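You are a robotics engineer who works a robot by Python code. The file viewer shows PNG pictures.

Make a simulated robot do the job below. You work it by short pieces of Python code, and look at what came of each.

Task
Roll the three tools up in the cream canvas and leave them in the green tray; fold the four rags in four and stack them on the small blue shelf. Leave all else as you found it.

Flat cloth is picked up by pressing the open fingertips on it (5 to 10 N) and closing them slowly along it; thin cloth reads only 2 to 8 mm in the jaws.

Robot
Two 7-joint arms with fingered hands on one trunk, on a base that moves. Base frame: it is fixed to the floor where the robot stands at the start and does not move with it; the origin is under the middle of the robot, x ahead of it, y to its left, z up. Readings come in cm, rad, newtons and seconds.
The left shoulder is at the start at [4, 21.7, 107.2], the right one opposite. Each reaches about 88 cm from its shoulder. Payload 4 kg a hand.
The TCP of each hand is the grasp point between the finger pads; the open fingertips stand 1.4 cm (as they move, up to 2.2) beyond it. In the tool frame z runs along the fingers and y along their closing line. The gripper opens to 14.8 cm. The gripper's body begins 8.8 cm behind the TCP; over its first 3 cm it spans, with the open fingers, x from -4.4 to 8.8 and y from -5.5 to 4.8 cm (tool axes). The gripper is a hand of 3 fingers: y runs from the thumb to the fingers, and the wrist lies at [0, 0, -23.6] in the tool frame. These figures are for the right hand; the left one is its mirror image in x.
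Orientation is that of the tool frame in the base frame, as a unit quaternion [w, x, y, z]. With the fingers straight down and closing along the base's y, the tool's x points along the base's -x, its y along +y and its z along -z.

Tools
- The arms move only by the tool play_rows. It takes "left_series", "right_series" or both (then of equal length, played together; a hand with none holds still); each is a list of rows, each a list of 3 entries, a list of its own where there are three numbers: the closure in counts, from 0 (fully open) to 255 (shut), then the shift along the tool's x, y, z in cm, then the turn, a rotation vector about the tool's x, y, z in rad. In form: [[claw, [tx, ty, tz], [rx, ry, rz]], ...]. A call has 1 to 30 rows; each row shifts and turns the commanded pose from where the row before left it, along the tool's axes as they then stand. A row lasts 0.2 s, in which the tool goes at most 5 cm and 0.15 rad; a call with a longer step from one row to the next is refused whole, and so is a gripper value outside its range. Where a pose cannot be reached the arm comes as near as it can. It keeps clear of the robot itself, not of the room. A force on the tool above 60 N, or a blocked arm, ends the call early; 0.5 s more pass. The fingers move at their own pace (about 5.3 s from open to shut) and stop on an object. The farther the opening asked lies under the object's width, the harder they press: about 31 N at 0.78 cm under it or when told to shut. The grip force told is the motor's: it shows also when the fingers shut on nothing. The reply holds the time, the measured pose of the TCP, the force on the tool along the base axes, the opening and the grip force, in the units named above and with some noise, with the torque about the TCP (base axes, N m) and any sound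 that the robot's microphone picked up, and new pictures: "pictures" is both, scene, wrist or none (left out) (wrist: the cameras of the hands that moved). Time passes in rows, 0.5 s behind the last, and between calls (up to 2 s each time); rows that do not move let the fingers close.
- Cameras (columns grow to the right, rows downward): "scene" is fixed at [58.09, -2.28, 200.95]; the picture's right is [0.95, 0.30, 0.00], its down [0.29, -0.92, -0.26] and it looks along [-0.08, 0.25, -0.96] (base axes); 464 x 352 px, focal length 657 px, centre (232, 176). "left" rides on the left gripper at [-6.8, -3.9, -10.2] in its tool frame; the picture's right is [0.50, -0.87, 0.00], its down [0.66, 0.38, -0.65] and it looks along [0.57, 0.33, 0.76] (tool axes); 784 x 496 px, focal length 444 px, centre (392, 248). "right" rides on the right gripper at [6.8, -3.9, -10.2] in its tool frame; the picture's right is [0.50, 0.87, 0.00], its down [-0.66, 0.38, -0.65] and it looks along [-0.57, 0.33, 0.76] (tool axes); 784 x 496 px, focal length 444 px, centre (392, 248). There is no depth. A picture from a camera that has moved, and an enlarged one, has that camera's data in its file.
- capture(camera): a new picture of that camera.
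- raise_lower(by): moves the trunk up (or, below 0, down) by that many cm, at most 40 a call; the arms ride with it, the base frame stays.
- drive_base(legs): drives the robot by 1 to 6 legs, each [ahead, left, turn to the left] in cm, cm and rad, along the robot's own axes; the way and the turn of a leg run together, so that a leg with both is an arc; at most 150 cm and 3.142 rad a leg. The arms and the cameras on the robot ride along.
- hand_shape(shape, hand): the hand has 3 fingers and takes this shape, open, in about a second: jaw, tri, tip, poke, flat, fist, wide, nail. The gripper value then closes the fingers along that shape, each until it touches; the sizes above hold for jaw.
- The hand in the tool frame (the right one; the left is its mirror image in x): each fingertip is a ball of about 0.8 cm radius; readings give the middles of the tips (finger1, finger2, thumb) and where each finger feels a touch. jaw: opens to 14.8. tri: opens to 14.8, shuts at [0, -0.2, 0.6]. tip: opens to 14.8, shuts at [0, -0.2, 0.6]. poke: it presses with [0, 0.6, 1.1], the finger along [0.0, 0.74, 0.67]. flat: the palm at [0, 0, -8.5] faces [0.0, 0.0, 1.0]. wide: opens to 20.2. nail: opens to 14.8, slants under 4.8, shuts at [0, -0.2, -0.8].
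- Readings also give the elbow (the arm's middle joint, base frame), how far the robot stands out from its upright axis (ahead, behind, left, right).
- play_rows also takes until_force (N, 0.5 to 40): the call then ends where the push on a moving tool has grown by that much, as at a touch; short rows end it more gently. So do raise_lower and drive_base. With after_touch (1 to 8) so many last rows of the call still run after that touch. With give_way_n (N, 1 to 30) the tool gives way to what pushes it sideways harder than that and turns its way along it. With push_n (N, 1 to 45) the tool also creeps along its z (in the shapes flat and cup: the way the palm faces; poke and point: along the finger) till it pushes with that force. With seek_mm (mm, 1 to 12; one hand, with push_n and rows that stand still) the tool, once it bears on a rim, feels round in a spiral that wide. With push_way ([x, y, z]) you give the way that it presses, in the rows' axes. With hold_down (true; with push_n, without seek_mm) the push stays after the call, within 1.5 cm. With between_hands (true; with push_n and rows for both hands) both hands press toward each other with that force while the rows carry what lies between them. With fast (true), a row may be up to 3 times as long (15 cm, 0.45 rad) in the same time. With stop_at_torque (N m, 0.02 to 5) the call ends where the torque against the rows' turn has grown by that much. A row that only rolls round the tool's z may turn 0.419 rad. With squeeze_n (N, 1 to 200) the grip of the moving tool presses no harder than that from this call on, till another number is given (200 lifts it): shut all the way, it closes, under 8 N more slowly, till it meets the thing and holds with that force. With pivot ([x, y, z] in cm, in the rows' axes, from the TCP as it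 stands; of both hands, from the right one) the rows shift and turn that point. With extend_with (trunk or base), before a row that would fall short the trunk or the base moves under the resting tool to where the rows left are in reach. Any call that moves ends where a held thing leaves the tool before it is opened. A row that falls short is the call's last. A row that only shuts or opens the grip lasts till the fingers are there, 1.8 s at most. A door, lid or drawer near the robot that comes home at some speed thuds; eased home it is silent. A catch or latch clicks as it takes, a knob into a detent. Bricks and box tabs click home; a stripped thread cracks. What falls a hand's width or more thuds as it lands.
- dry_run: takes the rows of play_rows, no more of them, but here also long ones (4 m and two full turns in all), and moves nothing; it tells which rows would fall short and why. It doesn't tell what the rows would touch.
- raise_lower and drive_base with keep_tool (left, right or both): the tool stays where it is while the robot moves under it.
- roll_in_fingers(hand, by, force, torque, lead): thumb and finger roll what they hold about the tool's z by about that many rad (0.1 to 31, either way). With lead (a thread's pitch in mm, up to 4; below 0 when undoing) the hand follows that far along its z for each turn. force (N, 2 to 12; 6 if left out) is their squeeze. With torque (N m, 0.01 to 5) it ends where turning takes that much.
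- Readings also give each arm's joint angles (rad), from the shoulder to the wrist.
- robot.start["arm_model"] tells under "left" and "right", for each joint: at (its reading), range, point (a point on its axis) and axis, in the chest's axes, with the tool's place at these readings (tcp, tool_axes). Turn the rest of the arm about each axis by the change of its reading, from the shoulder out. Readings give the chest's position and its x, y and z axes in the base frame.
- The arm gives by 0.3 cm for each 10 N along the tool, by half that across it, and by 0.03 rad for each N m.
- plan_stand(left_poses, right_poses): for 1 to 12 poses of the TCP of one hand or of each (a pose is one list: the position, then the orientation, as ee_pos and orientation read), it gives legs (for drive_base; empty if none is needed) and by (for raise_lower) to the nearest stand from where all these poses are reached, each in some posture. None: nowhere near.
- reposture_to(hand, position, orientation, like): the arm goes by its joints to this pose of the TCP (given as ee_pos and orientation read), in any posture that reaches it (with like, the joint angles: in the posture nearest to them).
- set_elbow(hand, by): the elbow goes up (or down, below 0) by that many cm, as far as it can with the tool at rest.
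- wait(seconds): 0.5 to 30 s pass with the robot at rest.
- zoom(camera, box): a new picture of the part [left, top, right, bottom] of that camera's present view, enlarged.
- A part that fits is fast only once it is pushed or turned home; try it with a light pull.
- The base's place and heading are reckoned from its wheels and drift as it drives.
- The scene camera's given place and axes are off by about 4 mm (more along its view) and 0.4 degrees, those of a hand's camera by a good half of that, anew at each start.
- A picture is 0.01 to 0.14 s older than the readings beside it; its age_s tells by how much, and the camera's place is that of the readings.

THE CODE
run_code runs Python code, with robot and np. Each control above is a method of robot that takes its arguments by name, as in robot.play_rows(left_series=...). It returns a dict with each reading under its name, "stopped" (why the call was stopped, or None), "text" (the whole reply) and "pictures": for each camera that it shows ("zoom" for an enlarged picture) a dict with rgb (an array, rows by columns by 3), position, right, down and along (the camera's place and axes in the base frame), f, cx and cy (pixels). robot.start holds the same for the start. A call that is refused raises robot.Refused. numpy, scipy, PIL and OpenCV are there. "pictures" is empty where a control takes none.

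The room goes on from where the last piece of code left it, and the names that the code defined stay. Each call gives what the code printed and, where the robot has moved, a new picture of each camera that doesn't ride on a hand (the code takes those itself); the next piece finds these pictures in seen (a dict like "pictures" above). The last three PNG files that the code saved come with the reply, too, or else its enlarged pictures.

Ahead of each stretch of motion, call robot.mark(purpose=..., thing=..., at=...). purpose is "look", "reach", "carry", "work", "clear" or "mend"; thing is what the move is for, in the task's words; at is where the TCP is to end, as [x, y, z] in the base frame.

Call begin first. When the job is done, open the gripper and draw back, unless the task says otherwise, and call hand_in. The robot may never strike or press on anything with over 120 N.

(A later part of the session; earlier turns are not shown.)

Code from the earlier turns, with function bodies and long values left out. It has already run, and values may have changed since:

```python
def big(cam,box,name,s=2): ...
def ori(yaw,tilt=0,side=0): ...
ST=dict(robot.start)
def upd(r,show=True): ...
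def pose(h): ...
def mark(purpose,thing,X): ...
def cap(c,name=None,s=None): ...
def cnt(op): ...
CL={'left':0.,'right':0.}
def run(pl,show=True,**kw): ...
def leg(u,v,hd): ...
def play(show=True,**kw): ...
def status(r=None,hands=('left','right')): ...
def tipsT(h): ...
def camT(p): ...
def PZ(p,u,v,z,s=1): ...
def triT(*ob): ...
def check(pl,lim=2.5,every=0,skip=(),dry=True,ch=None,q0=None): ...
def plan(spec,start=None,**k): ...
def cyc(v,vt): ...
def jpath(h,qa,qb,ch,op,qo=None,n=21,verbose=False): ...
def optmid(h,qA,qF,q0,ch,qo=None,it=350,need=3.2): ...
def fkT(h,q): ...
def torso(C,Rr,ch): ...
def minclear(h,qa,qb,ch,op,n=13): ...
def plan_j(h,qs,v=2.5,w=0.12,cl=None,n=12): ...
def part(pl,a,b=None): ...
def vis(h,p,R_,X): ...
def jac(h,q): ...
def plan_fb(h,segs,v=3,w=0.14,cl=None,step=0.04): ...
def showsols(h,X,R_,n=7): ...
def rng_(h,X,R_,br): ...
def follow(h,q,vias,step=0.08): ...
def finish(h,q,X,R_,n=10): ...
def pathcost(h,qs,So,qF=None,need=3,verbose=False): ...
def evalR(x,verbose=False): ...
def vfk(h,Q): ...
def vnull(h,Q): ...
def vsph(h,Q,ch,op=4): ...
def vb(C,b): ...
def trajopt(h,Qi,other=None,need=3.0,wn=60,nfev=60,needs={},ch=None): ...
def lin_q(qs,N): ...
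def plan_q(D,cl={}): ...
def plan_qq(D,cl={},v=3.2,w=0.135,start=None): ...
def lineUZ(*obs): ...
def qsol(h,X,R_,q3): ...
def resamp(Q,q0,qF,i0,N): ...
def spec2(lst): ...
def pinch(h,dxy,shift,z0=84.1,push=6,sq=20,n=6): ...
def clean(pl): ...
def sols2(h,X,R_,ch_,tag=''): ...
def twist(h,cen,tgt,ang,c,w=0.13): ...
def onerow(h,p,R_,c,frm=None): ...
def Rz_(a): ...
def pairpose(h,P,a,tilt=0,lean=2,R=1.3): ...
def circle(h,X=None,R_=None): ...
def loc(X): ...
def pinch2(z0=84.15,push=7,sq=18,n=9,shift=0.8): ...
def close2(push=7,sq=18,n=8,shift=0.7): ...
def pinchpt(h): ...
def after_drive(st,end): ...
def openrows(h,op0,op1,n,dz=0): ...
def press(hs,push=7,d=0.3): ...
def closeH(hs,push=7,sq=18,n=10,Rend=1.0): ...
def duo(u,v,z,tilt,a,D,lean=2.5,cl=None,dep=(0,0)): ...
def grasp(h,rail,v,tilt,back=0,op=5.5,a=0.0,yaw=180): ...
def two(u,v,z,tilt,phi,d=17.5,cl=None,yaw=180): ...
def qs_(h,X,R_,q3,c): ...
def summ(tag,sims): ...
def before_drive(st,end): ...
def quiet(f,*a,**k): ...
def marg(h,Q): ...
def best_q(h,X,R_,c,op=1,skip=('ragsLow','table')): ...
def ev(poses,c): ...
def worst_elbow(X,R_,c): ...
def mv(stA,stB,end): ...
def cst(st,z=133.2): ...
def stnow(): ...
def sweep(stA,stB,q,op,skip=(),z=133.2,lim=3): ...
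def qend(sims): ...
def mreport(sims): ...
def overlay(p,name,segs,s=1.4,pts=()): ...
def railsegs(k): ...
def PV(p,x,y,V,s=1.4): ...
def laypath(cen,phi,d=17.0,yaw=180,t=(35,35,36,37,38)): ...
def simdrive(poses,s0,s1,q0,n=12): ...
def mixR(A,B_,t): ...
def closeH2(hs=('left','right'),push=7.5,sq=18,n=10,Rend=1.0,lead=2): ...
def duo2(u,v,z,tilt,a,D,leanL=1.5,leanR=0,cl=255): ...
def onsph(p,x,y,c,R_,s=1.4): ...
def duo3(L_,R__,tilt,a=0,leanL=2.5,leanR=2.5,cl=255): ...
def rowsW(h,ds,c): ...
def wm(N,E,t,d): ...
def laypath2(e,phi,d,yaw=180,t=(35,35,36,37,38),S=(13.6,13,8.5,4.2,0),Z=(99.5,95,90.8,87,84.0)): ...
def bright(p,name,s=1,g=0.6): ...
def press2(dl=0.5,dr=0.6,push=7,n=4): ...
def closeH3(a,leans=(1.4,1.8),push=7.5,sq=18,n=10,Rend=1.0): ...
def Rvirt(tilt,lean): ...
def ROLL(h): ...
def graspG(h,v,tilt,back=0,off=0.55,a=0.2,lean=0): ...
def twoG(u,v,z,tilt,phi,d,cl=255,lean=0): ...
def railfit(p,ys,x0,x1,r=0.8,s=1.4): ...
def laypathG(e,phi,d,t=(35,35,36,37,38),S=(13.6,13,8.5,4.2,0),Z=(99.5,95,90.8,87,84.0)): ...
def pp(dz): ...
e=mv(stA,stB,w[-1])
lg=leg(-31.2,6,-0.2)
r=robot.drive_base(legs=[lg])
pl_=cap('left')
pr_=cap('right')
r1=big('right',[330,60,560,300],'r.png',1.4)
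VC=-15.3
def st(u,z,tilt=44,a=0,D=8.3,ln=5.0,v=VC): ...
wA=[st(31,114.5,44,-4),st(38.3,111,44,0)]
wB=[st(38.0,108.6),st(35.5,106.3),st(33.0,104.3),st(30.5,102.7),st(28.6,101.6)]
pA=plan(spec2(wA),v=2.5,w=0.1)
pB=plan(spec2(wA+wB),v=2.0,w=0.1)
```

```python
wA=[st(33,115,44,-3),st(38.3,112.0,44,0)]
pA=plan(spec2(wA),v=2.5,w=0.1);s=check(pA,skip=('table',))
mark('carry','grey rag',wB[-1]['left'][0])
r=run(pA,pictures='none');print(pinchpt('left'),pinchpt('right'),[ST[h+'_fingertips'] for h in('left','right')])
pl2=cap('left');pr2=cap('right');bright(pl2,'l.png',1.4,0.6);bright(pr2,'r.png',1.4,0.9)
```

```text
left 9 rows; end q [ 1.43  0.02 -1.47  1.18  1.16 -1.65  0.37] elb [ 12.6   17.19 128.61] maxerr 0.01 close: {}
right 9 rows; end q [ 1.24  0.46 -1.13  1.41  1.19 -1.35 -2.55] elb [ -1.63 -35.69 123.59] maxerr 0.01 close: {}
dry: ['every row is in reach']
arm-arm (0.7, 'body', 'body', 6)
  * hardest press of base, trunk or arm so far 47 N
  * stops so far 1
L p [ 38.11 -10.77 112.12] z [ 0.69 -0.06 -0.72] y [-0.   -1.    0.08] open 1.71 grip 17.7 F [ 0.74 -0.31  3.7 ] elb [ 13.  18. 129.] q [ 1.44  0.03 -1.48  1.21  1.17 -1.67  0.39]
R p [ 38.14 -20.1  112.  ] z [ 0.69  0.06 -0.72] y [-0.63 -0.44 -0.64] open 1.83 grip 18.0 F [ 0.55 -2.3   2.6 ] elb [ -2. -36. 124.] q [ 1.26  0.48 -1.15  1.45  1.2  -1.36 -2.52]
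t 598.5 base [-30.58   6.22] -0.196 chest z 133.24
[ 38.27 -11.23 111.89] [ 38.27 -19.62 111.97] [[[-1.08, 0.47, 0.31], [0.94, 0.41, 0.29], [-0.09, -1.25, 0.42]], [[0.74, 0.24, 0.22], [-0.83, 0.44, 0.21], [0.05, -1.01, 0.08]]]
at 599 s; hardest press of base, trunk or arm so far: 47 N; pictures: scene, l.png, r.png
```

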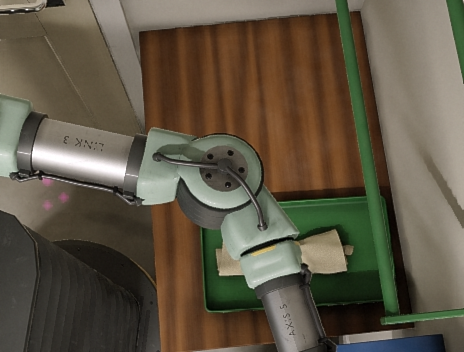

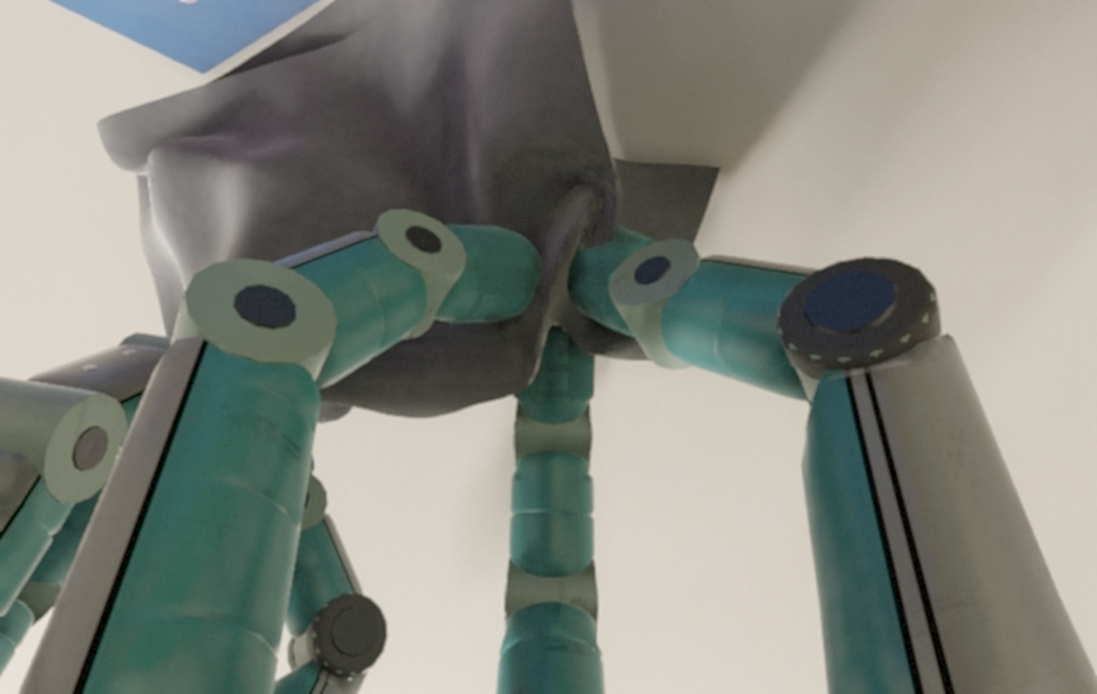

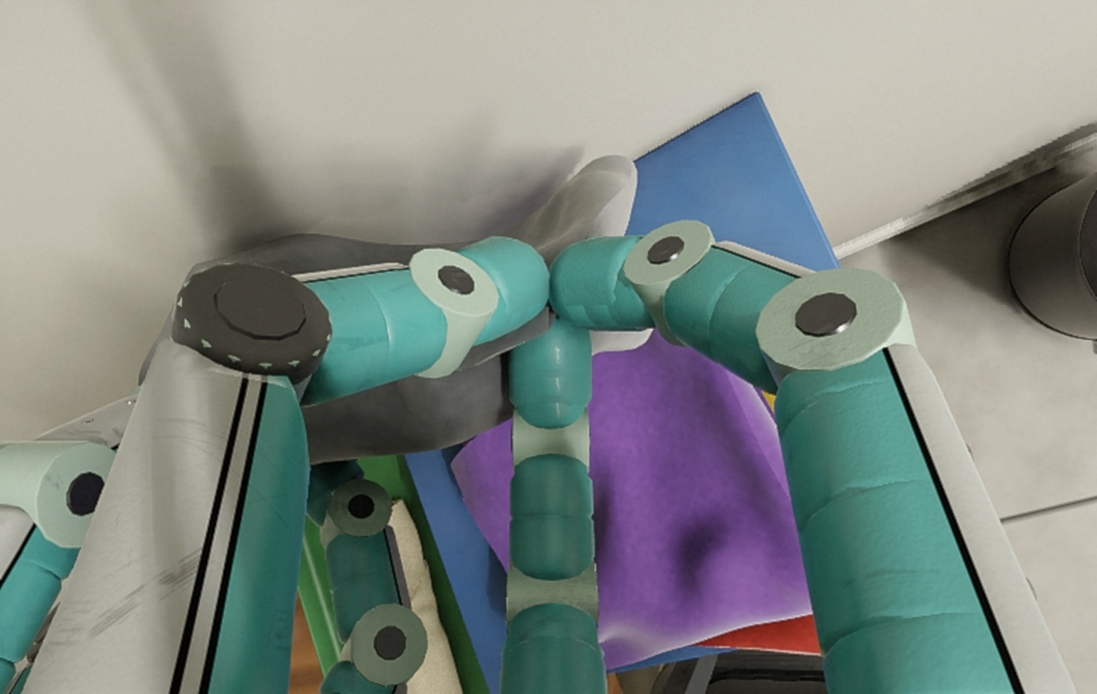

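```python
def s3(uL,zL,uR,zR,D=8.25): return duo3([uL,VC+D/2,zL],[uR,VC-D/2,zR],44,0,5.0,5.0)
wB=[s3(37.7,108.9,38.1,107.7),s3(35.2,107.2,35.3,106.1),s3(32.6,105.2,32.6,104.4),s3(30.3,103.2,30.3,102.9),s3(28.5,101.9,28.5,101.9)]
pB=plan(spec2(wB),v=1.2,w=0.1);s=check(pB,skip=('table','stack'))
r=run(pB,pictures='none',until_force=6);print(pinchpt('left'),pinchpt('right'),[ST[h+'_fingertips'] for h in('left','right')])
pl3=cap('left');pr3=cap('right');bright(pl3,'l.png',1.4,0.6);bright(pr3,'r.png',1.4,0.9)
```

```text
left 15 rows; end q [ 1.25  0.05 -1.59  1.5   1.06 -1.84  0.75] elb [ 11.47  18.56 121.69] maxerr 0.02 close: {}
right 15 rows; end q [ 0.99  0.64 -1.19  1.79  0.94 -1.33 -2.31] elb [ -8.51 -40.3  117.18] maxerr 0.02 close: {}
dry: ['every row is in reach']
arm-arm (0.7, 'body', 'body', 10)
  * hardest press of base, trunk or arm so far 47 N
  * stops so far 1
L p [ 28.34 -10.87 102.15] z [ 0.69 -0.06 -0.72] y [ 0.   -1.    0.09] open 1.71 grip 17.7 F [ 1.12 -1.45  3.1 ] elb [ 11.  19. 122.] q [ 1.25  0.05 -1.59  1.51  1.07 -1.86  0.76]
R p [ 28.44 -19.9  101.98] z [ 0.7   0.06 -0.72] y [-0.62 -0.45 -0.64] open 1.8 grip 18.4 F [ 1.12 -2.22  2.2 ] elb [ -9. -40. 117.] q [ 0.98  0.64 -1.18  1.8   0.94 -1.35 -2.31]
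t 606.0 base [-30.58   6.22] -0.196 chest z 133.23
[ 28.5  -11.33 101.93] [ 28.57 -19.41 101.95] [[[-1.08, 0.47, 0.31], [0.94, 0.41, 0.29], [-0.09, -1.25, 0.42]], [[0.74, 0.24, 0.22], [-0.83, 0.44, 0.21], [0.05, -1.01, 0.08]]]
at 606 s; hardest press of base, trunk or arm so far: 47 N; pictures: scene, l.png, r.png
```

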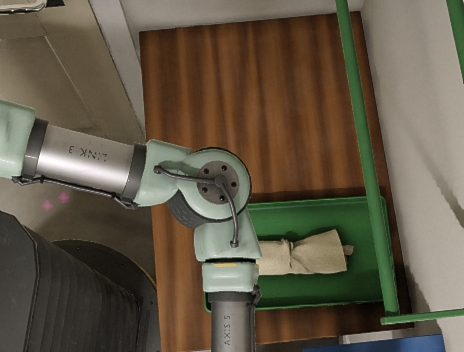

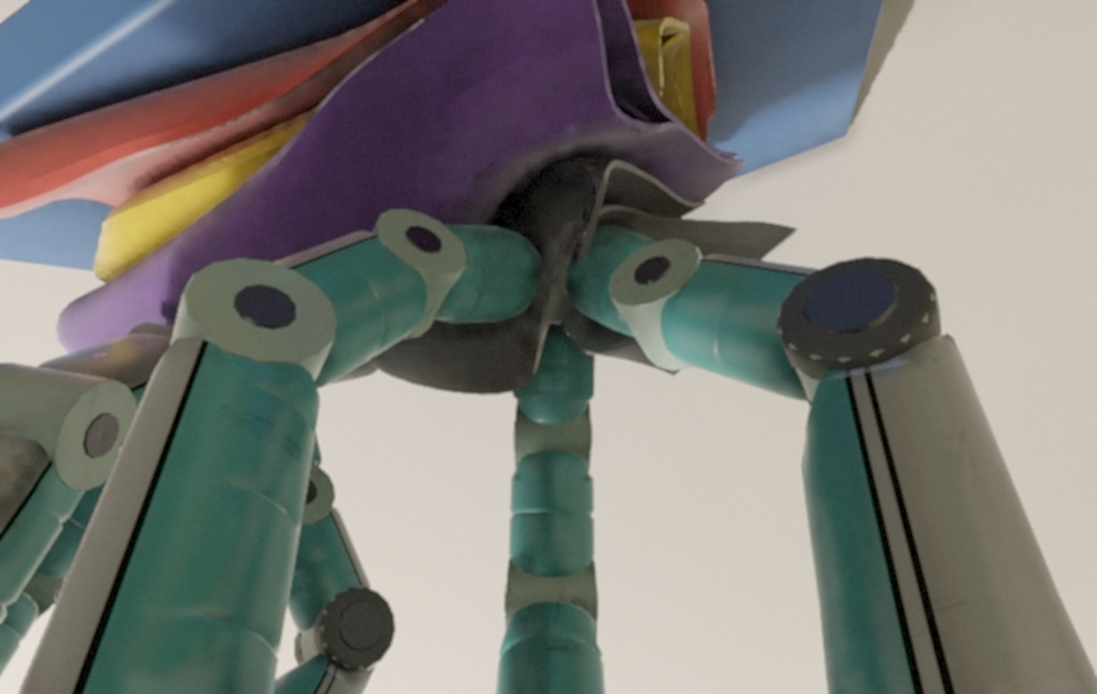

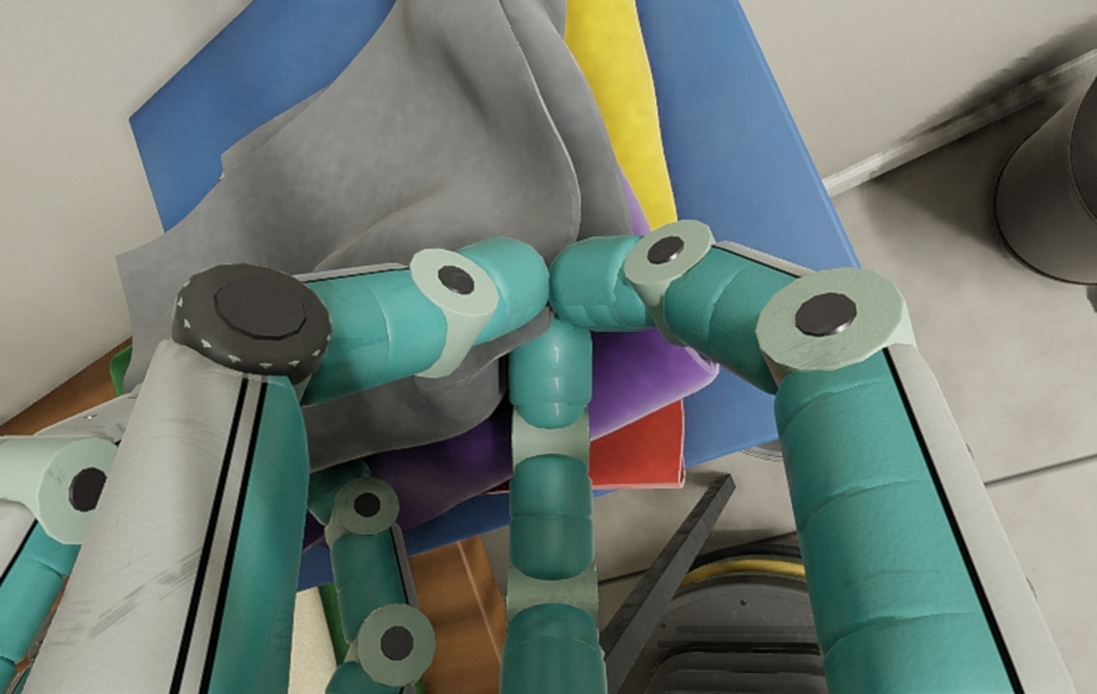

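```python
for n,(x,y,z) in dict(shelf_bl=(130,119,95.7),shelf_front=(776,440,95.7),shelf_front2=(618,490,95.7),red=(683,487,96),red2=(682,402,97),pur_fr=(718,370,99.5),g1=(222,155,100),g2=(395,5,100.5),g3=(565,20,99.5)).items(): print(n,PZ(pr3,x,y,z,1.4))
print('far left',triT((pl3,795,229,1.4),(pr3,118,255,1.4)))
print('inner left',triT((pl3,703,204,1.4),(pr3,222,155,1.4)))
print('pur fr',triT((pl3,60,330,1.4),(pr3,718,370,1.4)))
print('red fr',triT((pr_,717,218,1.4),(pr3,683,487,1.4)))
print(tipsT('left'),tipsT('right'))
```

```text
shelf_bl [45.86 -1.61 95.7 ]
shelf_front [ 23.65 -22.19  95.7 ]
shelf_front2 [ 23.67 -17.26  95.7 ]
red [ 23.24 -19.31  96.  ]
red2 [ 25.55 -20.5   97.  ]
pur_fr [ 26.04 -22.18  99.5 ]
g1 [ 37.81 -10.66 100.  ]
g2 [ 37.62 -18.42 100.5 ]
g3 [ 35.2  -22.06  99.5 ]
far left (array([ 36.88,  -5.27, 100.52]), [0.01, 0.01])
inner left (array([39.99, -7.92, 97.69]), [0.25, 0.25])
pur fr (array([ 26.04, -22.08,  98.97]), [0.01, 0.01])
red fr (array([ 23.63, -20.05,  98.34]), [0.0, 0.0])
[[ 27.78 -11.43 101.22]
 [ 29.22 -11.24 102.63]
 [ 28.57  -9.66 101.67]] [[ 28.71 -20.65 101.87]
 [ 28.01 -19.34 101.32]
 [ 29.14 -19.48 102.59]]
at 606 s; hardest press of base, trunk or arm so far: 47 N; pictures: none, as the robot has not moved
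```

```python
P={h:pose(h) for h in('left','right')}
c28=int(round(cnt(2.9)))
def sh(h,d,c): return (P[h][0]+np.array(d)*[1,1 if h=='left' else -1,1],P[h][1],c)
wR=[{h:sh(h,d,c28) for h in P} for d in([0,0.3,0.7],[-4.5,0.5,1.2],[-8,0.8,4.5])]
pR=plan(spec2(wR),v=1.5,w=0.1);s=check(pR,skip=('table','stack'))
print(c28,CL)
```

```text
left 8 rows; end q [ 1.28  0.04 -1.57  1.81  1.36 -2.28  1.13] elb [ 11.69  18.25 122.99] maxerr 0.02 close: {}
right 8 rows; end q [ 0.99  0.8  -1.16  2.14  1.05 -1.55 -2.12] elb [-12.41 -44.33 119.02] maxerr 0.02 close: {}
dry: ['every row is in reach']
arm-arm (0.5, 'body', 'body', 0)
205 {'left': 255, 'right': 255}
at 606 s; hardest press of base, trunk or arm so far: 47 N; pictures: scene
```

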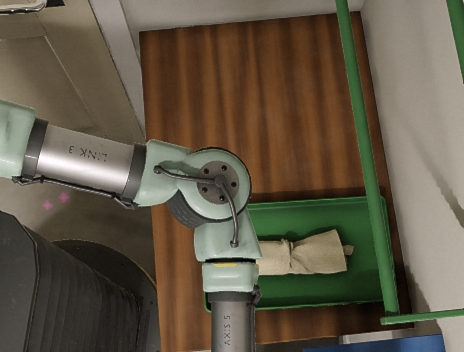

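```python
S_={}
for h,sg in(('left',1),('right',-1)):
    S_[h+'_series']=rowsW(h,[[0,0.06*sg,0.14]]*5+[[0,0,0]]+[[-0.6,0,0.05],[-1.2,0.05*sg,0.1],[-1.5,0.1*sg,0.2],[-1.5,0.1*sg,0.5],[-1.0,0.1*sg,0.9],[-0.4,0.1*sg,0.7]],c28)
mark('clear','grey rag',P['left'][0]+[-6.2,0.75,3.15])
r=play(pictures='none',show=False,**S_);status(r)
pl4=cap('left');pr4=cap('right');bright(pl4,'l.png',1.4,0.6);bright(pr4,'r.png',1.4,0.9)
```

```text
* hardest press of base, trunk or arm so far 47 N
  * stops so far 1
L p [ 22.12 -10.01 105.25] z [ 0.69 -0.06 -0.72] y [ 0.   -1.    0.09] open 2.88 grip 0.0 F [ 1.24 -1.18  2.2 ] elb [ 11.  19. 122.] q [ 1.26  0.06 -1.57  1.76  1.28 -2.2   1.05]
R p [ 22.25 -20.62 105.04] z [ 0.7   0.06 -0.72] y [-0.62 -0.45 -0.64] open 2.76 grip 0.1 F [ 1.37 -1.89  2.  ] elb [-12. -44. 119.] q [ 0.98  0.77 -1.17  2.08  1.01 -1.5  -2.15]
t 609.1 base [-30.58   6.22] -0.196 chest z 133.23
at 609 s; hardest press of base, trunk or arm so far: 47 N; pictures: scene, l.png, r.png
```

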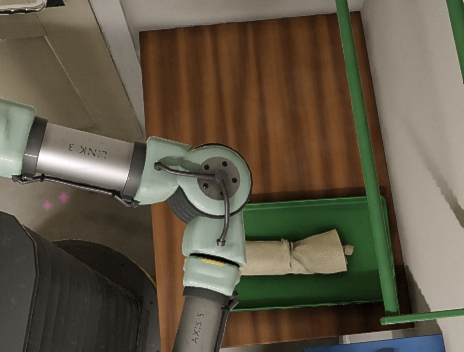

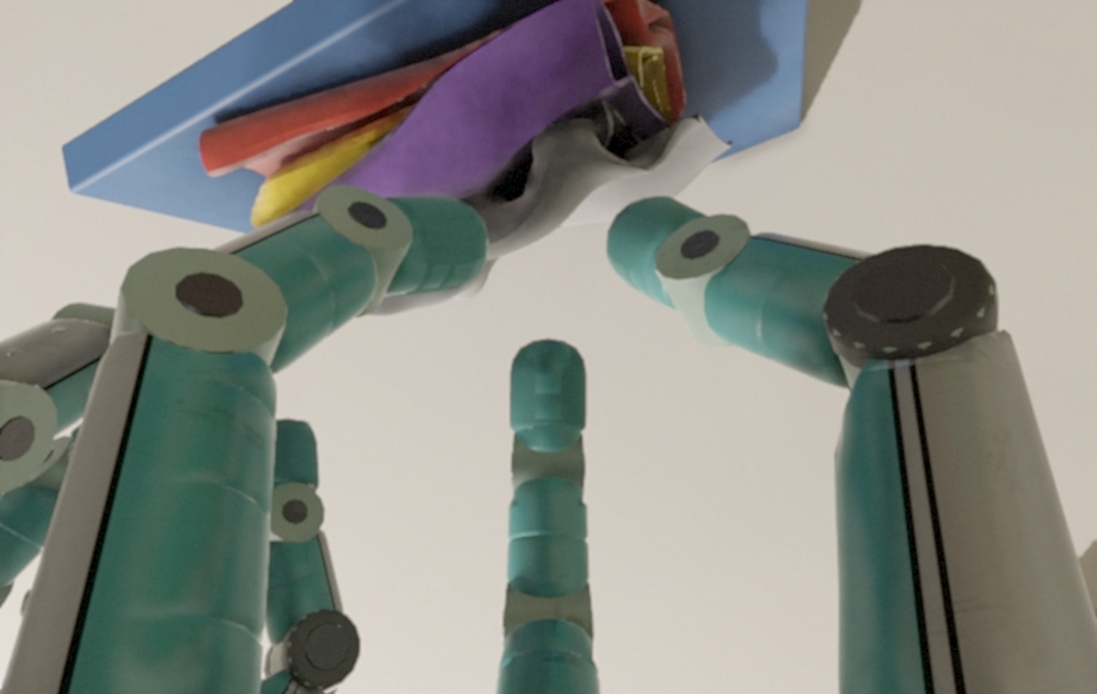

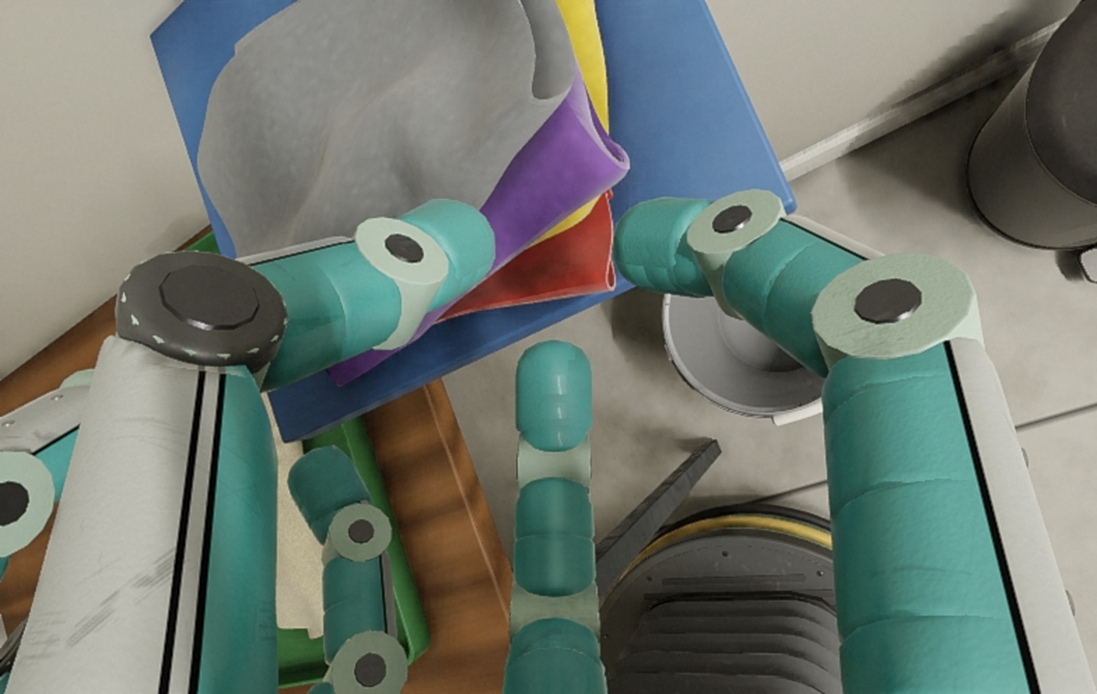

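```python
z1=big('left',[130,0,560,240],'l.png',1.4);bright(z1,'l.png',1.4,0.65)
z2=big('right',[100,0,480,290],'r.png',1.4);bright(z2,'r.png',1.4,1.1)
for n,(x,y,z) in dict(g_fr=(535,97,101),g_fr2=(575,75,100),g_front=(490,200,101),g_l=(198,165,100.5),g_l2=(236,258,100.5),g_bl=(236,45,99),red=(612,291,96),pur_fl=(338,386,97.5),pur_fr=(628,163,99),shelf_fl=(283,440,94.2),shelf_fr=(795,210,95.7)).items(): print(n,PZ(pr4,x,y,z,1.4))
print('red',triT((pr4,612,291,1.4),(pr3,683,487,1.4),(pl4,203,150,1.4)))
```

```text
g_fr [ 28.64 -20.91 101.  ]
g_fr2 [ 29.08 -21.95 100.  ]
g_front [ 26.73 -18.51 101.  ]
g_l [ 34.16  -7.4  100.5 ]
g_l2 [ 30.06  -7.76 100.5 ]
g_bl [38.59 -9.72 99.  ]
red [ 23.67 -19.37  96.  ]
pur_fl [24.68 -7.62 97.5 ]
pur_fr [ 26.39 -22.18  99.  ]
shelf_fl [24.27 -0.01 94.2 ]
shelf_fr [ 23.58 -25.75  95.7 ]
red (array([ 23.48, -19.57,  96.84]), [0.07, 0.11, 0.09])
at 609 s; hardest press of base, trunk or arm so far: 47 N; pictures: l.png, r.png
```

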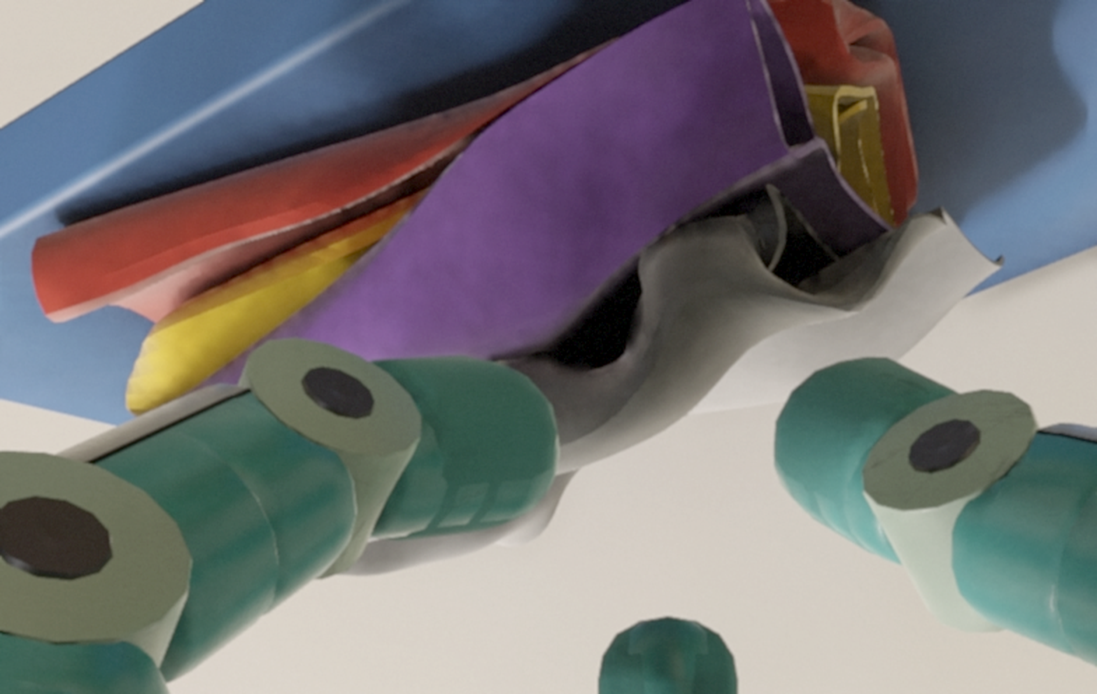

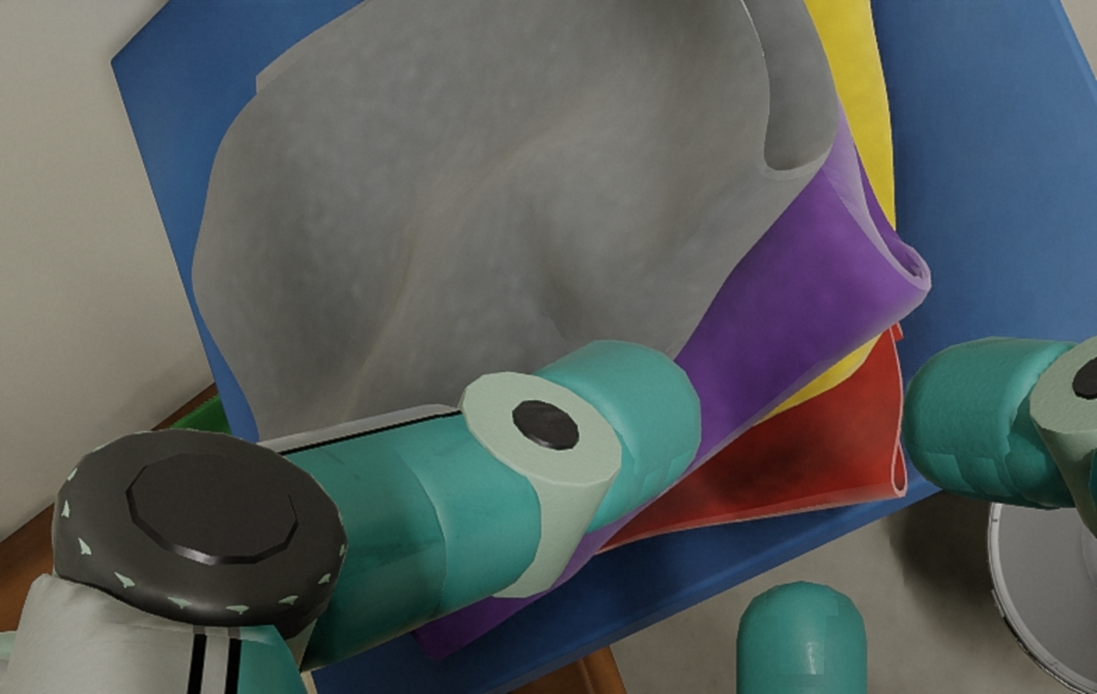

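```python
P={h:pose(h) for h in('left','right')}
c8=int(round(cnt(8.5)))
wl=[(np.array([20.5,-6.0,108]),P['left'][1],c8),(np.array([19,-1.5,112]),Rz_(4)@ori(-90,50,-5),c8)]
wr=[(np.array([21.5,-21.5,109]),P['right'][1],c8),(np.array([21.5,-21.5,114]),P['right'][1],c8)]
pC=plan({'left':wl,'right':wr},v=1.5,w=0.1);s=check(pC,skip=('table',))
```

```text
left 9 rows; end q [ 1.48  0.19 -1.7   2.14  1.68 -2.56  1.6 ] elb [ 13.77  23.21 129.58] maxerr 0.01 close: {}
right 9 rows; end q [ 1.17  0.81 -1.13  2.15  1.29 -1.66 -2.1 ] elb [-10.54 -45.04 123.89] maxerr 0.01 close: {'stack': ('tip', 2.4, 0)}
dry: ['every row is in reach']
arm-arm (2.1, 'body', 'body', 0)
at 609 s; hardest press of base, trunk or arm so far: 47 N; pictures: scene
```

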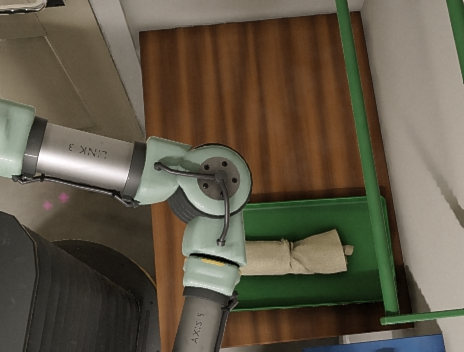

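```python
print([j['range'] for j in robot.start['arm_model']['left']['joints']] if 'joints' in robot.start['arm_model']['left'] else robot.start['arm_model']['left'].keys())
wl=[(np.array([21,-6.0,107.5]),Rz_(3)@ori(-90,46,-5),c8),(np.array([20.5,1.5,110]),Rz_(12)@ori(-90,48,-5),c8)]
pC=plan({'left':wl,'right':wr},v=1.5,w=0.1);s=check(pC,skip=('table',))
```

```text
dict_keys(['at', 'range', 'point', 'axis', 'slides', 'tcp', 'tool_axes'])
left 10 rows; end q [ 1.45  0.23 -1.71  2.09  1.72 -2.58  1.68] elb [ 13.76  24.85 128.61] maxerr 0.02 close: {}
right 10 rows; end q [ 1.17  0.81 -1.13  2.15  1.29 -1.65 -2.1 ] elb [-10.54 -45.04 123.89] maxerr 0.02 close: {'stack': ('tip', 2.4, 0)}
dry: ['every row is in reach']
arm-arm (2.1, 'body', 'body', 0)
at 609 s; hardest press of base, trunk or arm so far: 47 N; pictures: scene
```

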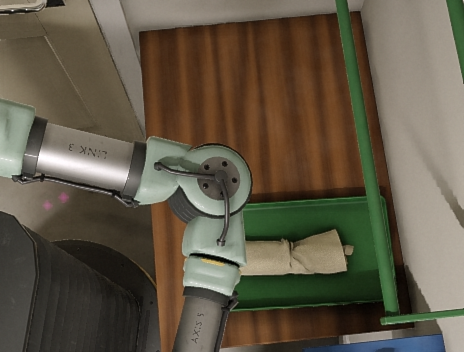

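```python
print(robot.start['arm_model']['left']['range'])
for a_,t_ in((-8,40),(-15,40),(-10,30)):
    wl=[(np.array([21,-6.0,107.5]),Rz_(a_/3)@ori(-90,44,-5),c8),(np.array([20.5,1.5,110]),Rz_(a_)@ori(-90,t_,-5),c8)]
    pC=plan({'left':wl,'right':wr},v=1.5,w=0.1);s=check(pC,skip=('table',))
```

```text
[[-1.15192, 2.96706], [-0.40143, 2.56563], [-2.56563, 2.56563], [0.03491, 2.51327], [-2.86234, 2.86234], [-2.86234, 2.86234], [-3.00197, 3.00197]]
left 10 rows; end q [ 1.33  0.43 -1.48  2.19  1.42 -2.16  0.9 ] elb [ 12.77  32.05 125.33] maxerr 0.01 close: {}
right 10 rows; end q [ 1.17  0.81 -1.13  2.15  1.29 -1.65 -2.1 ] elb [-10.54 -45.04 123.89] maxerr 0.02 close: {'stack': ('tip', 2.4, 0)}
dry: ['every row is in reach']
arm-arm (2.1, 'body', 'body', 0)
left 10 rows; end q [ 1.31  0.48 -1.46  2.21  1.34 -2.01  0.69] elb [ 12.34  34.04 125.14] maxerr 0.02 close: {}
right 10 rows; end q [ 1.17  0.81 -1.13  2.15  1.29 -1.65 -2.1 ] elb [-10.54 -45.04 123.89] maxerr 0.02 close: {'stack': ('tip', 2.4, 0)}
dry: ['every row is in reach']
arm-arm (2.1, 'body', 'body', 0)
left 10 rows; end q [ 1.34  0.44 -1.4   2.09  1.59 -2.05  0.71] elb [ 12.85  32.68 126.24] maxerr 0.01 close: {}
right 10 rows; end q [ 1.17  0.81 -1.13  2.15  1.29 -1.65 -2.1 ] elb [-10.54 -45.04 123.89] maxerr 0.02 close: {'stack': ('tip', 2.4, 0)}
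dry: ['every row is in reach']
arm-arm (2.1, 'body', 'body', 0)
at 609 s; hardest press of base, trunk or arm so far: 47 N; pictures: scene
```

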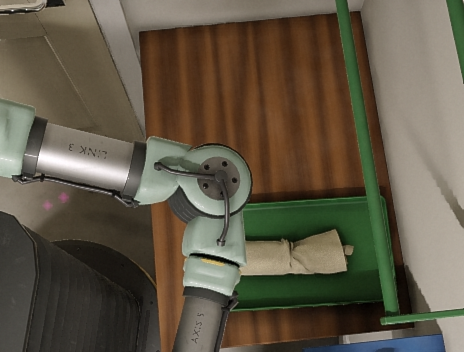

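```python
wl=[(np.array([21,-6.0,107.5]),Rz_(-3)@ori(-90,43,-5),c8),(np.array([20.5,0.5,110]),Rz_(-10)@ori(-90,38,-5),c8)]
pC=plan({'left':wl,'right':wr},v=1.5,w=0.1);s=check(pC,skip=('table',))
mark('clear','grey rag',wr[-1][0])
r=run(pC,pictures='none')
pl5=cap('left');pr5=cap('right');bright(pl5,'l.png',1.4,0.6);bright(pr5,'r.png',1.4,0.9)
```

```text
left 9 rows; end q [ 1.33  0.41 -1.46  2.15  1.44 -2.11  0.82] elb [ 12.84  31.62 125.36] maxerr 0.02 close: {}
right 9 rows; end q [ 1.17  0.81 -1.13  2.15  1.29 -1.66 -2.1 ] elb [-10.54 -45.04 123.89] maxerr 0.02 close: {'stack': ('tip', 2.4, 0)}
dry: ['every row is in reach']
arm-arm (2.1, 'body', 'body', 0)
  * hardest press of base, trunk or arm so far 47 N
  * stops so far 1
L p [ 20.44   0.49 110.  ] z [ 0.59 -0.17 -0.78] y [-0.17 -0.98  0.09] open 8.46 grip 0.1 F [ 0.83 -1.11  2.6 ] elb [ 13.  32. 126.] q [ 1.34  0.41 -1.47  2.17  1.46 -2.13  0.86]
R p [ 21.47 -21.58 114.03] z [ 0.7   0.06 -0.72] y [-0.62 -0.45 -0.64] open 8.46 grip 0.1 F [ 1.06 -1.86  2.5 ] elb [-11. -45. 124.] q [ 1.17  0.81 -1.12  2.17  1.3  -1.67 -2.09]
t 611.5 base [-30.58   6.22] -0.196 chest z 133.21
at 611 s; hardest press of base, trunk or arm so far: 47 N; pictures: scene, l.png, r.png
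```

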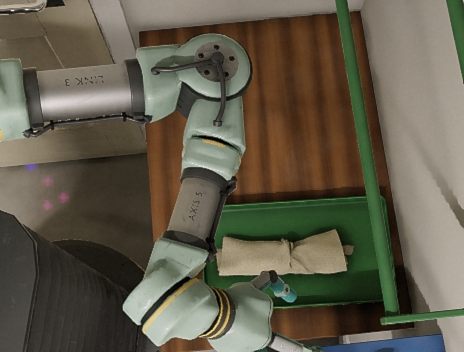

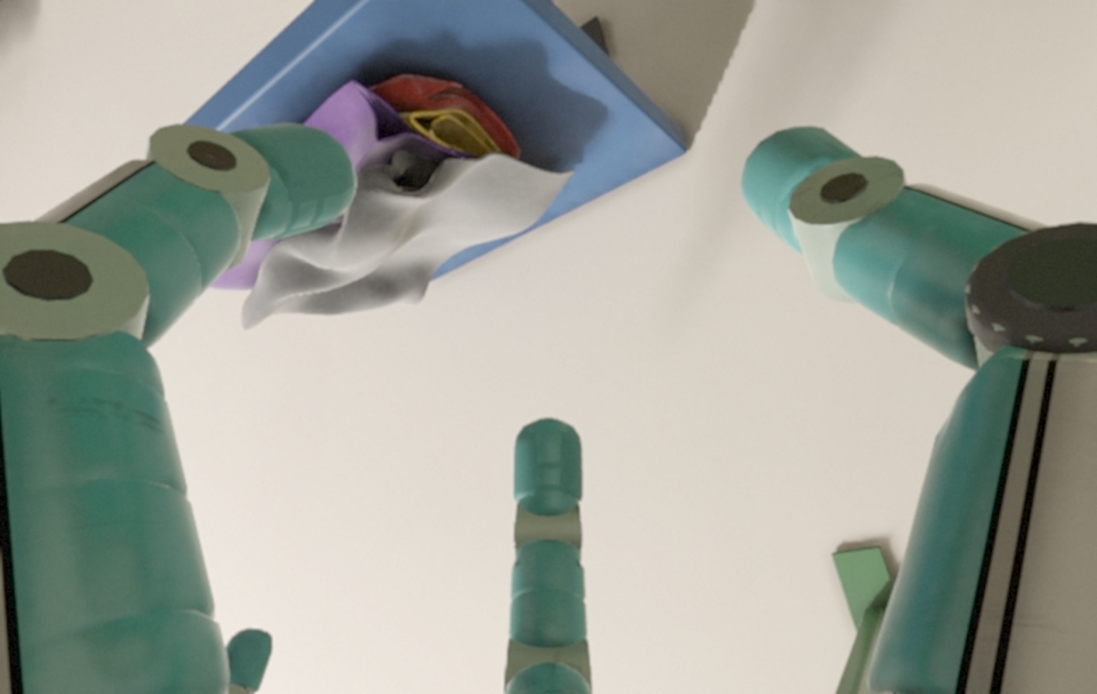

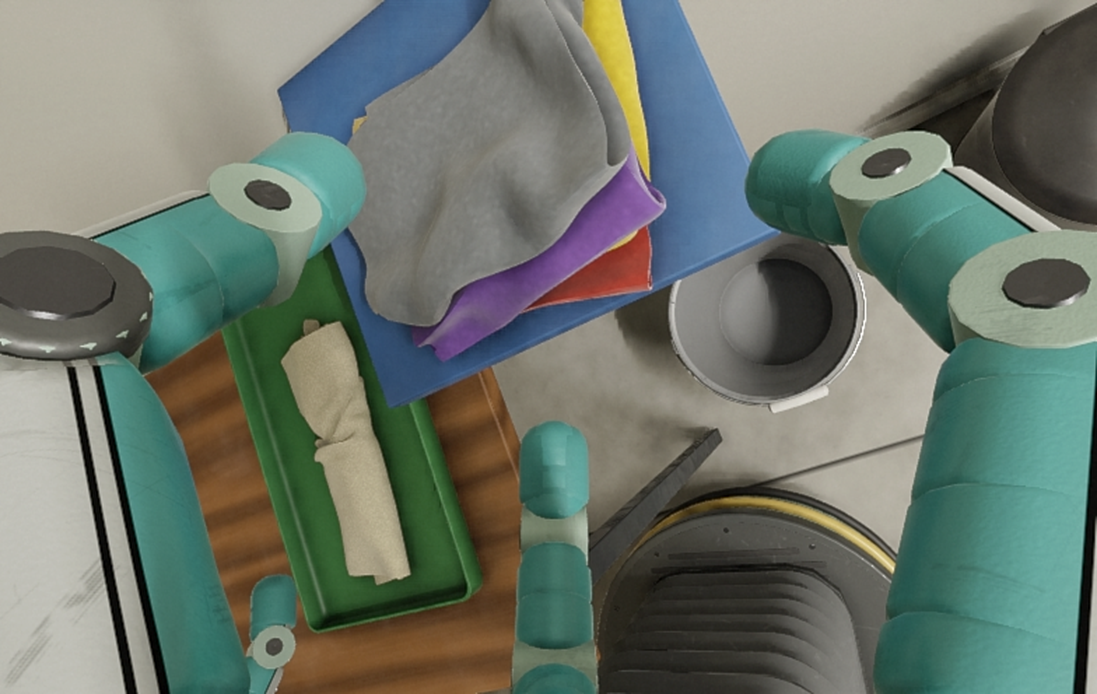

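```python
z1=big('left',[130,30,440,250],'l.png',1.4);bright(z1,'l.png',1.4,0.7)
z2=big('right',[190,0,570,290],'r.png',1.4);bright(z2,'r.png',1.4,1.0)
print('g fr',triT((pr5,612,165,1.4),(pr4,537,97,1.4)),triT((pr5,612,165,1.4),(pl5,246,326,1.4)))
print('g far-left',triT((pl5,572,172,1.4),(pl4,731,145,1.4)))
print('g left droop',triT((pl5,495,154,1.4),(pl4,698,116,1.4)))
print('g inner bl',triT((pr5,366,106,1.4),(pr4,236,45,1.4)))
print('pur fl',triT((pr5,442,360,1.4),(pr4,338,386,1.4),(pl5,352,81,1.4)))
for n,(x,y,z) in dict(g_fl=(430,325,99.5),g_fl2=(375,312,99.5),g_front=(560,235,101),g_back=(460,48,100),g_back2=(490,0,100)).items(): print(n,PZ(pr5,x,y,z,1.4))
```

```text
g fr (array([ 27.78, -21.45, 102.54]), [0.03, 0.03]) (array([ 28.01, -21.35, 101.85]), [0.04, 0.04])
g far-left (array([36.31, -5.28, 98.38]), [0.04, 0.04])
g left droop (array([30.7 , -6.06, 98.98]), [0.04, 0.04])
g inner bl (array([38.93, -9.5 , 98.71]), [0.05, 0.05])
pur fl (array([24.68, -7.59, 97.33]), [0.1, 0.1, 0.15])
g_fl [26.27 -9.1  99.5 ]
g_fl2 [28.28 -6.12 99.5 ]
g_front [ 26.77 -17.91 101.  ]
g_back [ 37.51 -16.38 100.  ]
g_back2 [ 38.58 -18.65 100.  ]
at 611 s; hardest press of base, trunk or arm so far: 47 N; pictures: l.png, r.png
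```

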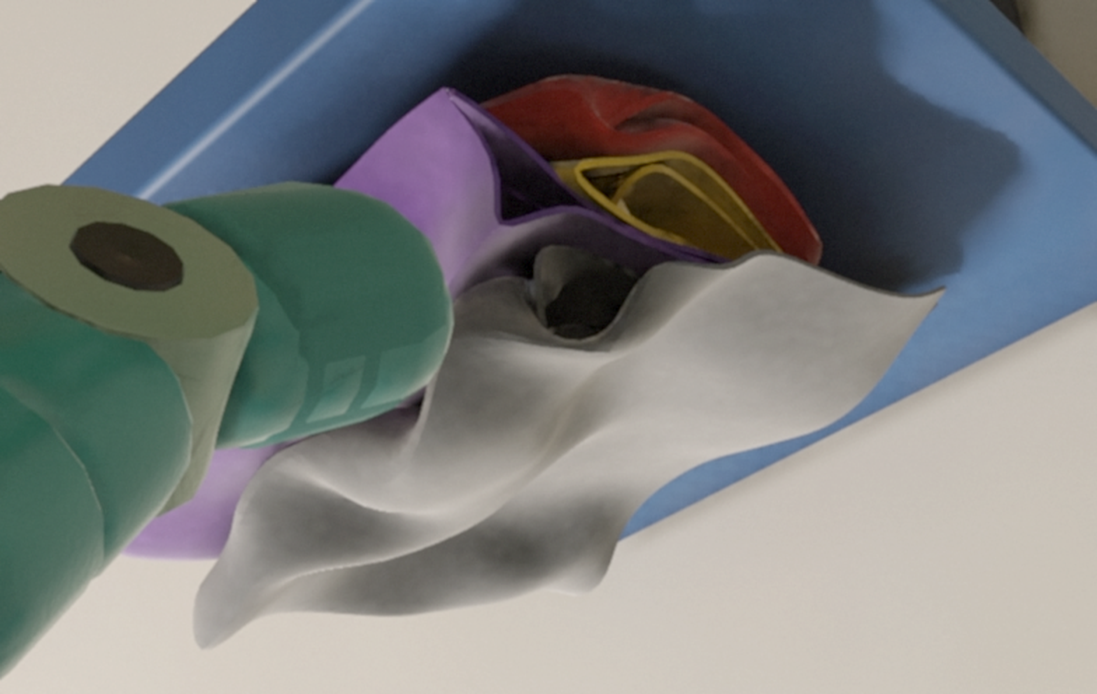

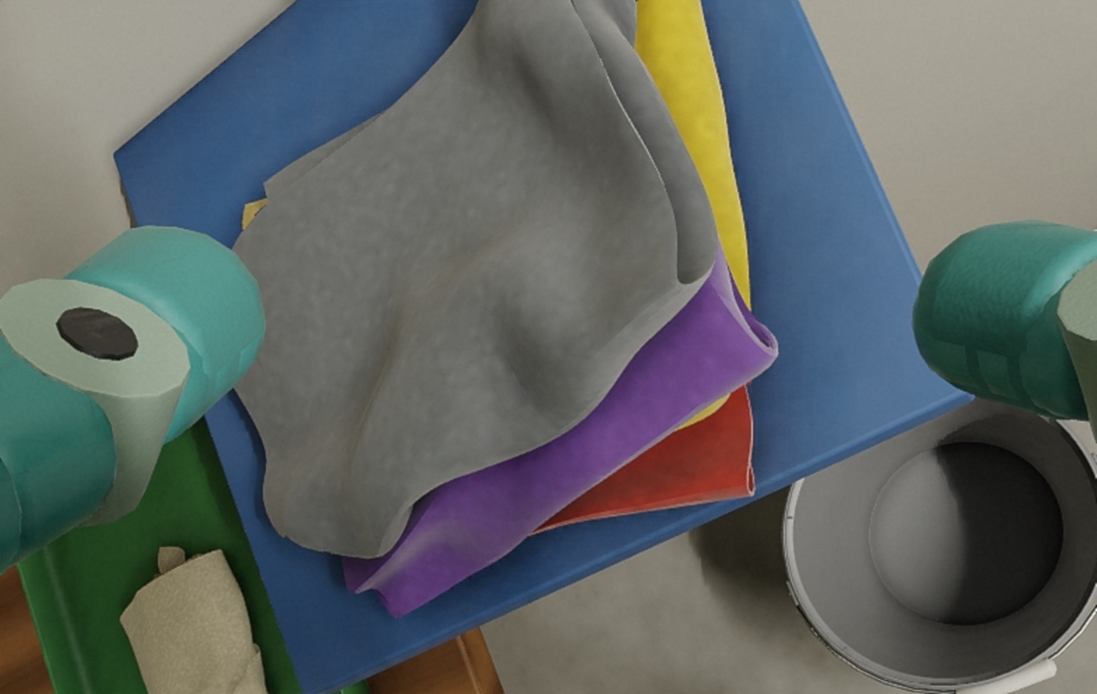

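```python
for hd,tl in((-30,0),(-20,0),(-15,5)):
    Rp=Rz_(hd)@ori(210,tl,0)
    wr=[(np.array([28.5,-17,110]),Rz_(hd*0.8)@ori(210,tl+8,0),c8),(np.array([31,-15.8,104.5]),Rp,c8),(np.array([31,-15.8,99.0]),Rp,c8)]
    pD=plan({'right':wr},v=3,w=0.13);s=check(pD,skip=('table','stack'))
    print([ (wr[-1][0]+Rp@np.array(t)).round(1) for t in ST['right_fingertips']])
```

```text
right 11 rows; end q [ 1.32  0.08 -1.29  0.66  1.8  -1.85 -2.2 ] elb [  4.07 -22.91 124.86] maxerr 0.01 close: {}
dry: ['every row is in reach']
arm-arm (8.2, 'tip', 'fing', 7)
[array([ 28.5, -20.2,  98.5]), array([ 28.4, -11.4,  98.4]), array([ 36. , -15.8,  98.4])]
right 11 rows; end q [ 1.32  0.08 -1.29  0.66  1.8  -1.85 -2.37] elb [  4.07 -22.92 124.87] maxerr 0.01 close: {}
dry: ['every row is in reach']
arm-arm (8.5, 'tip', 'fing', 7)
[array([ 29.3, -20.6,  98.5]), array([ 27.7, -11.9,  98.4]), array([ 35.9, -14.9,  98.4])]
right 10 rows; end q [ 1.28  0.16 -1.28  0.88  1.71 -1.82 -2.35] elb [  3.1  -25.66 123.67] maxerr 0.01 close: {}
dry: ['every row is in reach']
arm-arm (8.7, 'tip', 'fing', 6)
[array([ 29.8, -20.7,  98.5]), array([ 27.4, -12.2,  98. ]), array([ 35.9, -14.5,  98.7])]
at 611 s; hardest press of base, trunk or arm so far: 47 N; pictures: scene
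```

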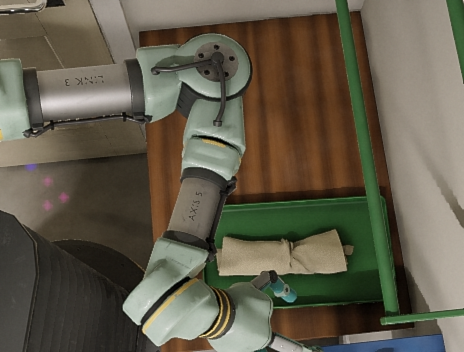

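```python
Rp=Rz_(-30)@ori(210,0,0)
wr=[(np.array([28.5,-17,110.5]),Rz_(-24)@ori(210,8,0),c8),(np.array([31.1,-15.9,104.6]),Rp,c8)]
pD=plan({'right':wr},v=3,w=0.13);s=check(pD,skip=('table','stack'))
mark('work','grey rag',[31.1,-15.9,99.5])
r=run(pD,pictures='none',show=False)
rows=[[c8,[0,0,0.5],[0,0,0]]]*13+[[c8,[0,0,0],[0,0,0]]]+[[c8,[0,0,-d],[0,0,0]] for d in(1,2,2.5,2)]
r=play(right_series=rows,until_force=5,after_touch=5,pictures='none',show=False);status(r,('right',));print(r['text'][:400])
pl6=cap('left');pr6=cap('right');bright(pr6,'r.png',1.4,0.9)
z1=big('left',[130,30,440,250],'l.png',1.4);bright(z1,'l.png',1.4,0.7)
```

```text
right 9 rows; end q [ 1.4   0.11 -1.29  0.74  1.91 -1.98 -2.09] elb [  4.38 -24.13 127.77] maxerr 0.01 close: {}
dry: ['every row is in reach']
arm-arm (8.1, 'tip', 'fing', 7)
  * a touch in row 13; it went on from row 14 
  * hardest press of base, trunk or arm so far 47 N
  * stops so far 1
R p [ 31.13 -15.87 106.78] z [ 0.  0. -1.] y [-1. -0. -0.] open 8.46 grip 0.1 F [-0.23 -0.55  0.5 ] elb [  4. -25. 129.] q [ 1.42  0.14 -1.26  0.82  1.96 -2.06 -2.01]
t 619.4 base [-30.58   6.22] -0.196 chest z 133.21
time: 619.4
left_ee_pos: [64.52, 3.37, 110.02]
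left_orientation: [0.004, 0.936, 0.123, 0.328]
left_ft_force: [1.2, -0.9, 2.7]
left_moment: [0.08, 0.42, 0.09]
left_opening: 8.46
left_finger_force: 0.0
left_shape: jaw
left_fingertips: [[-4.37, 2.45, 0.6], [4.34, 2.49, 0.56], [0.01, -5.05, 0.59]]
left_joint angles: [1.346, 0.408, -1.47, 2.171, 1.461, -2.133, 0.866]
left_elbow: [45.4, 29.0, 125.8]
rig
at 619 s; hardest press of base, trunk or arm so far: 47 N; pictures: scene, r.png, l.png
```

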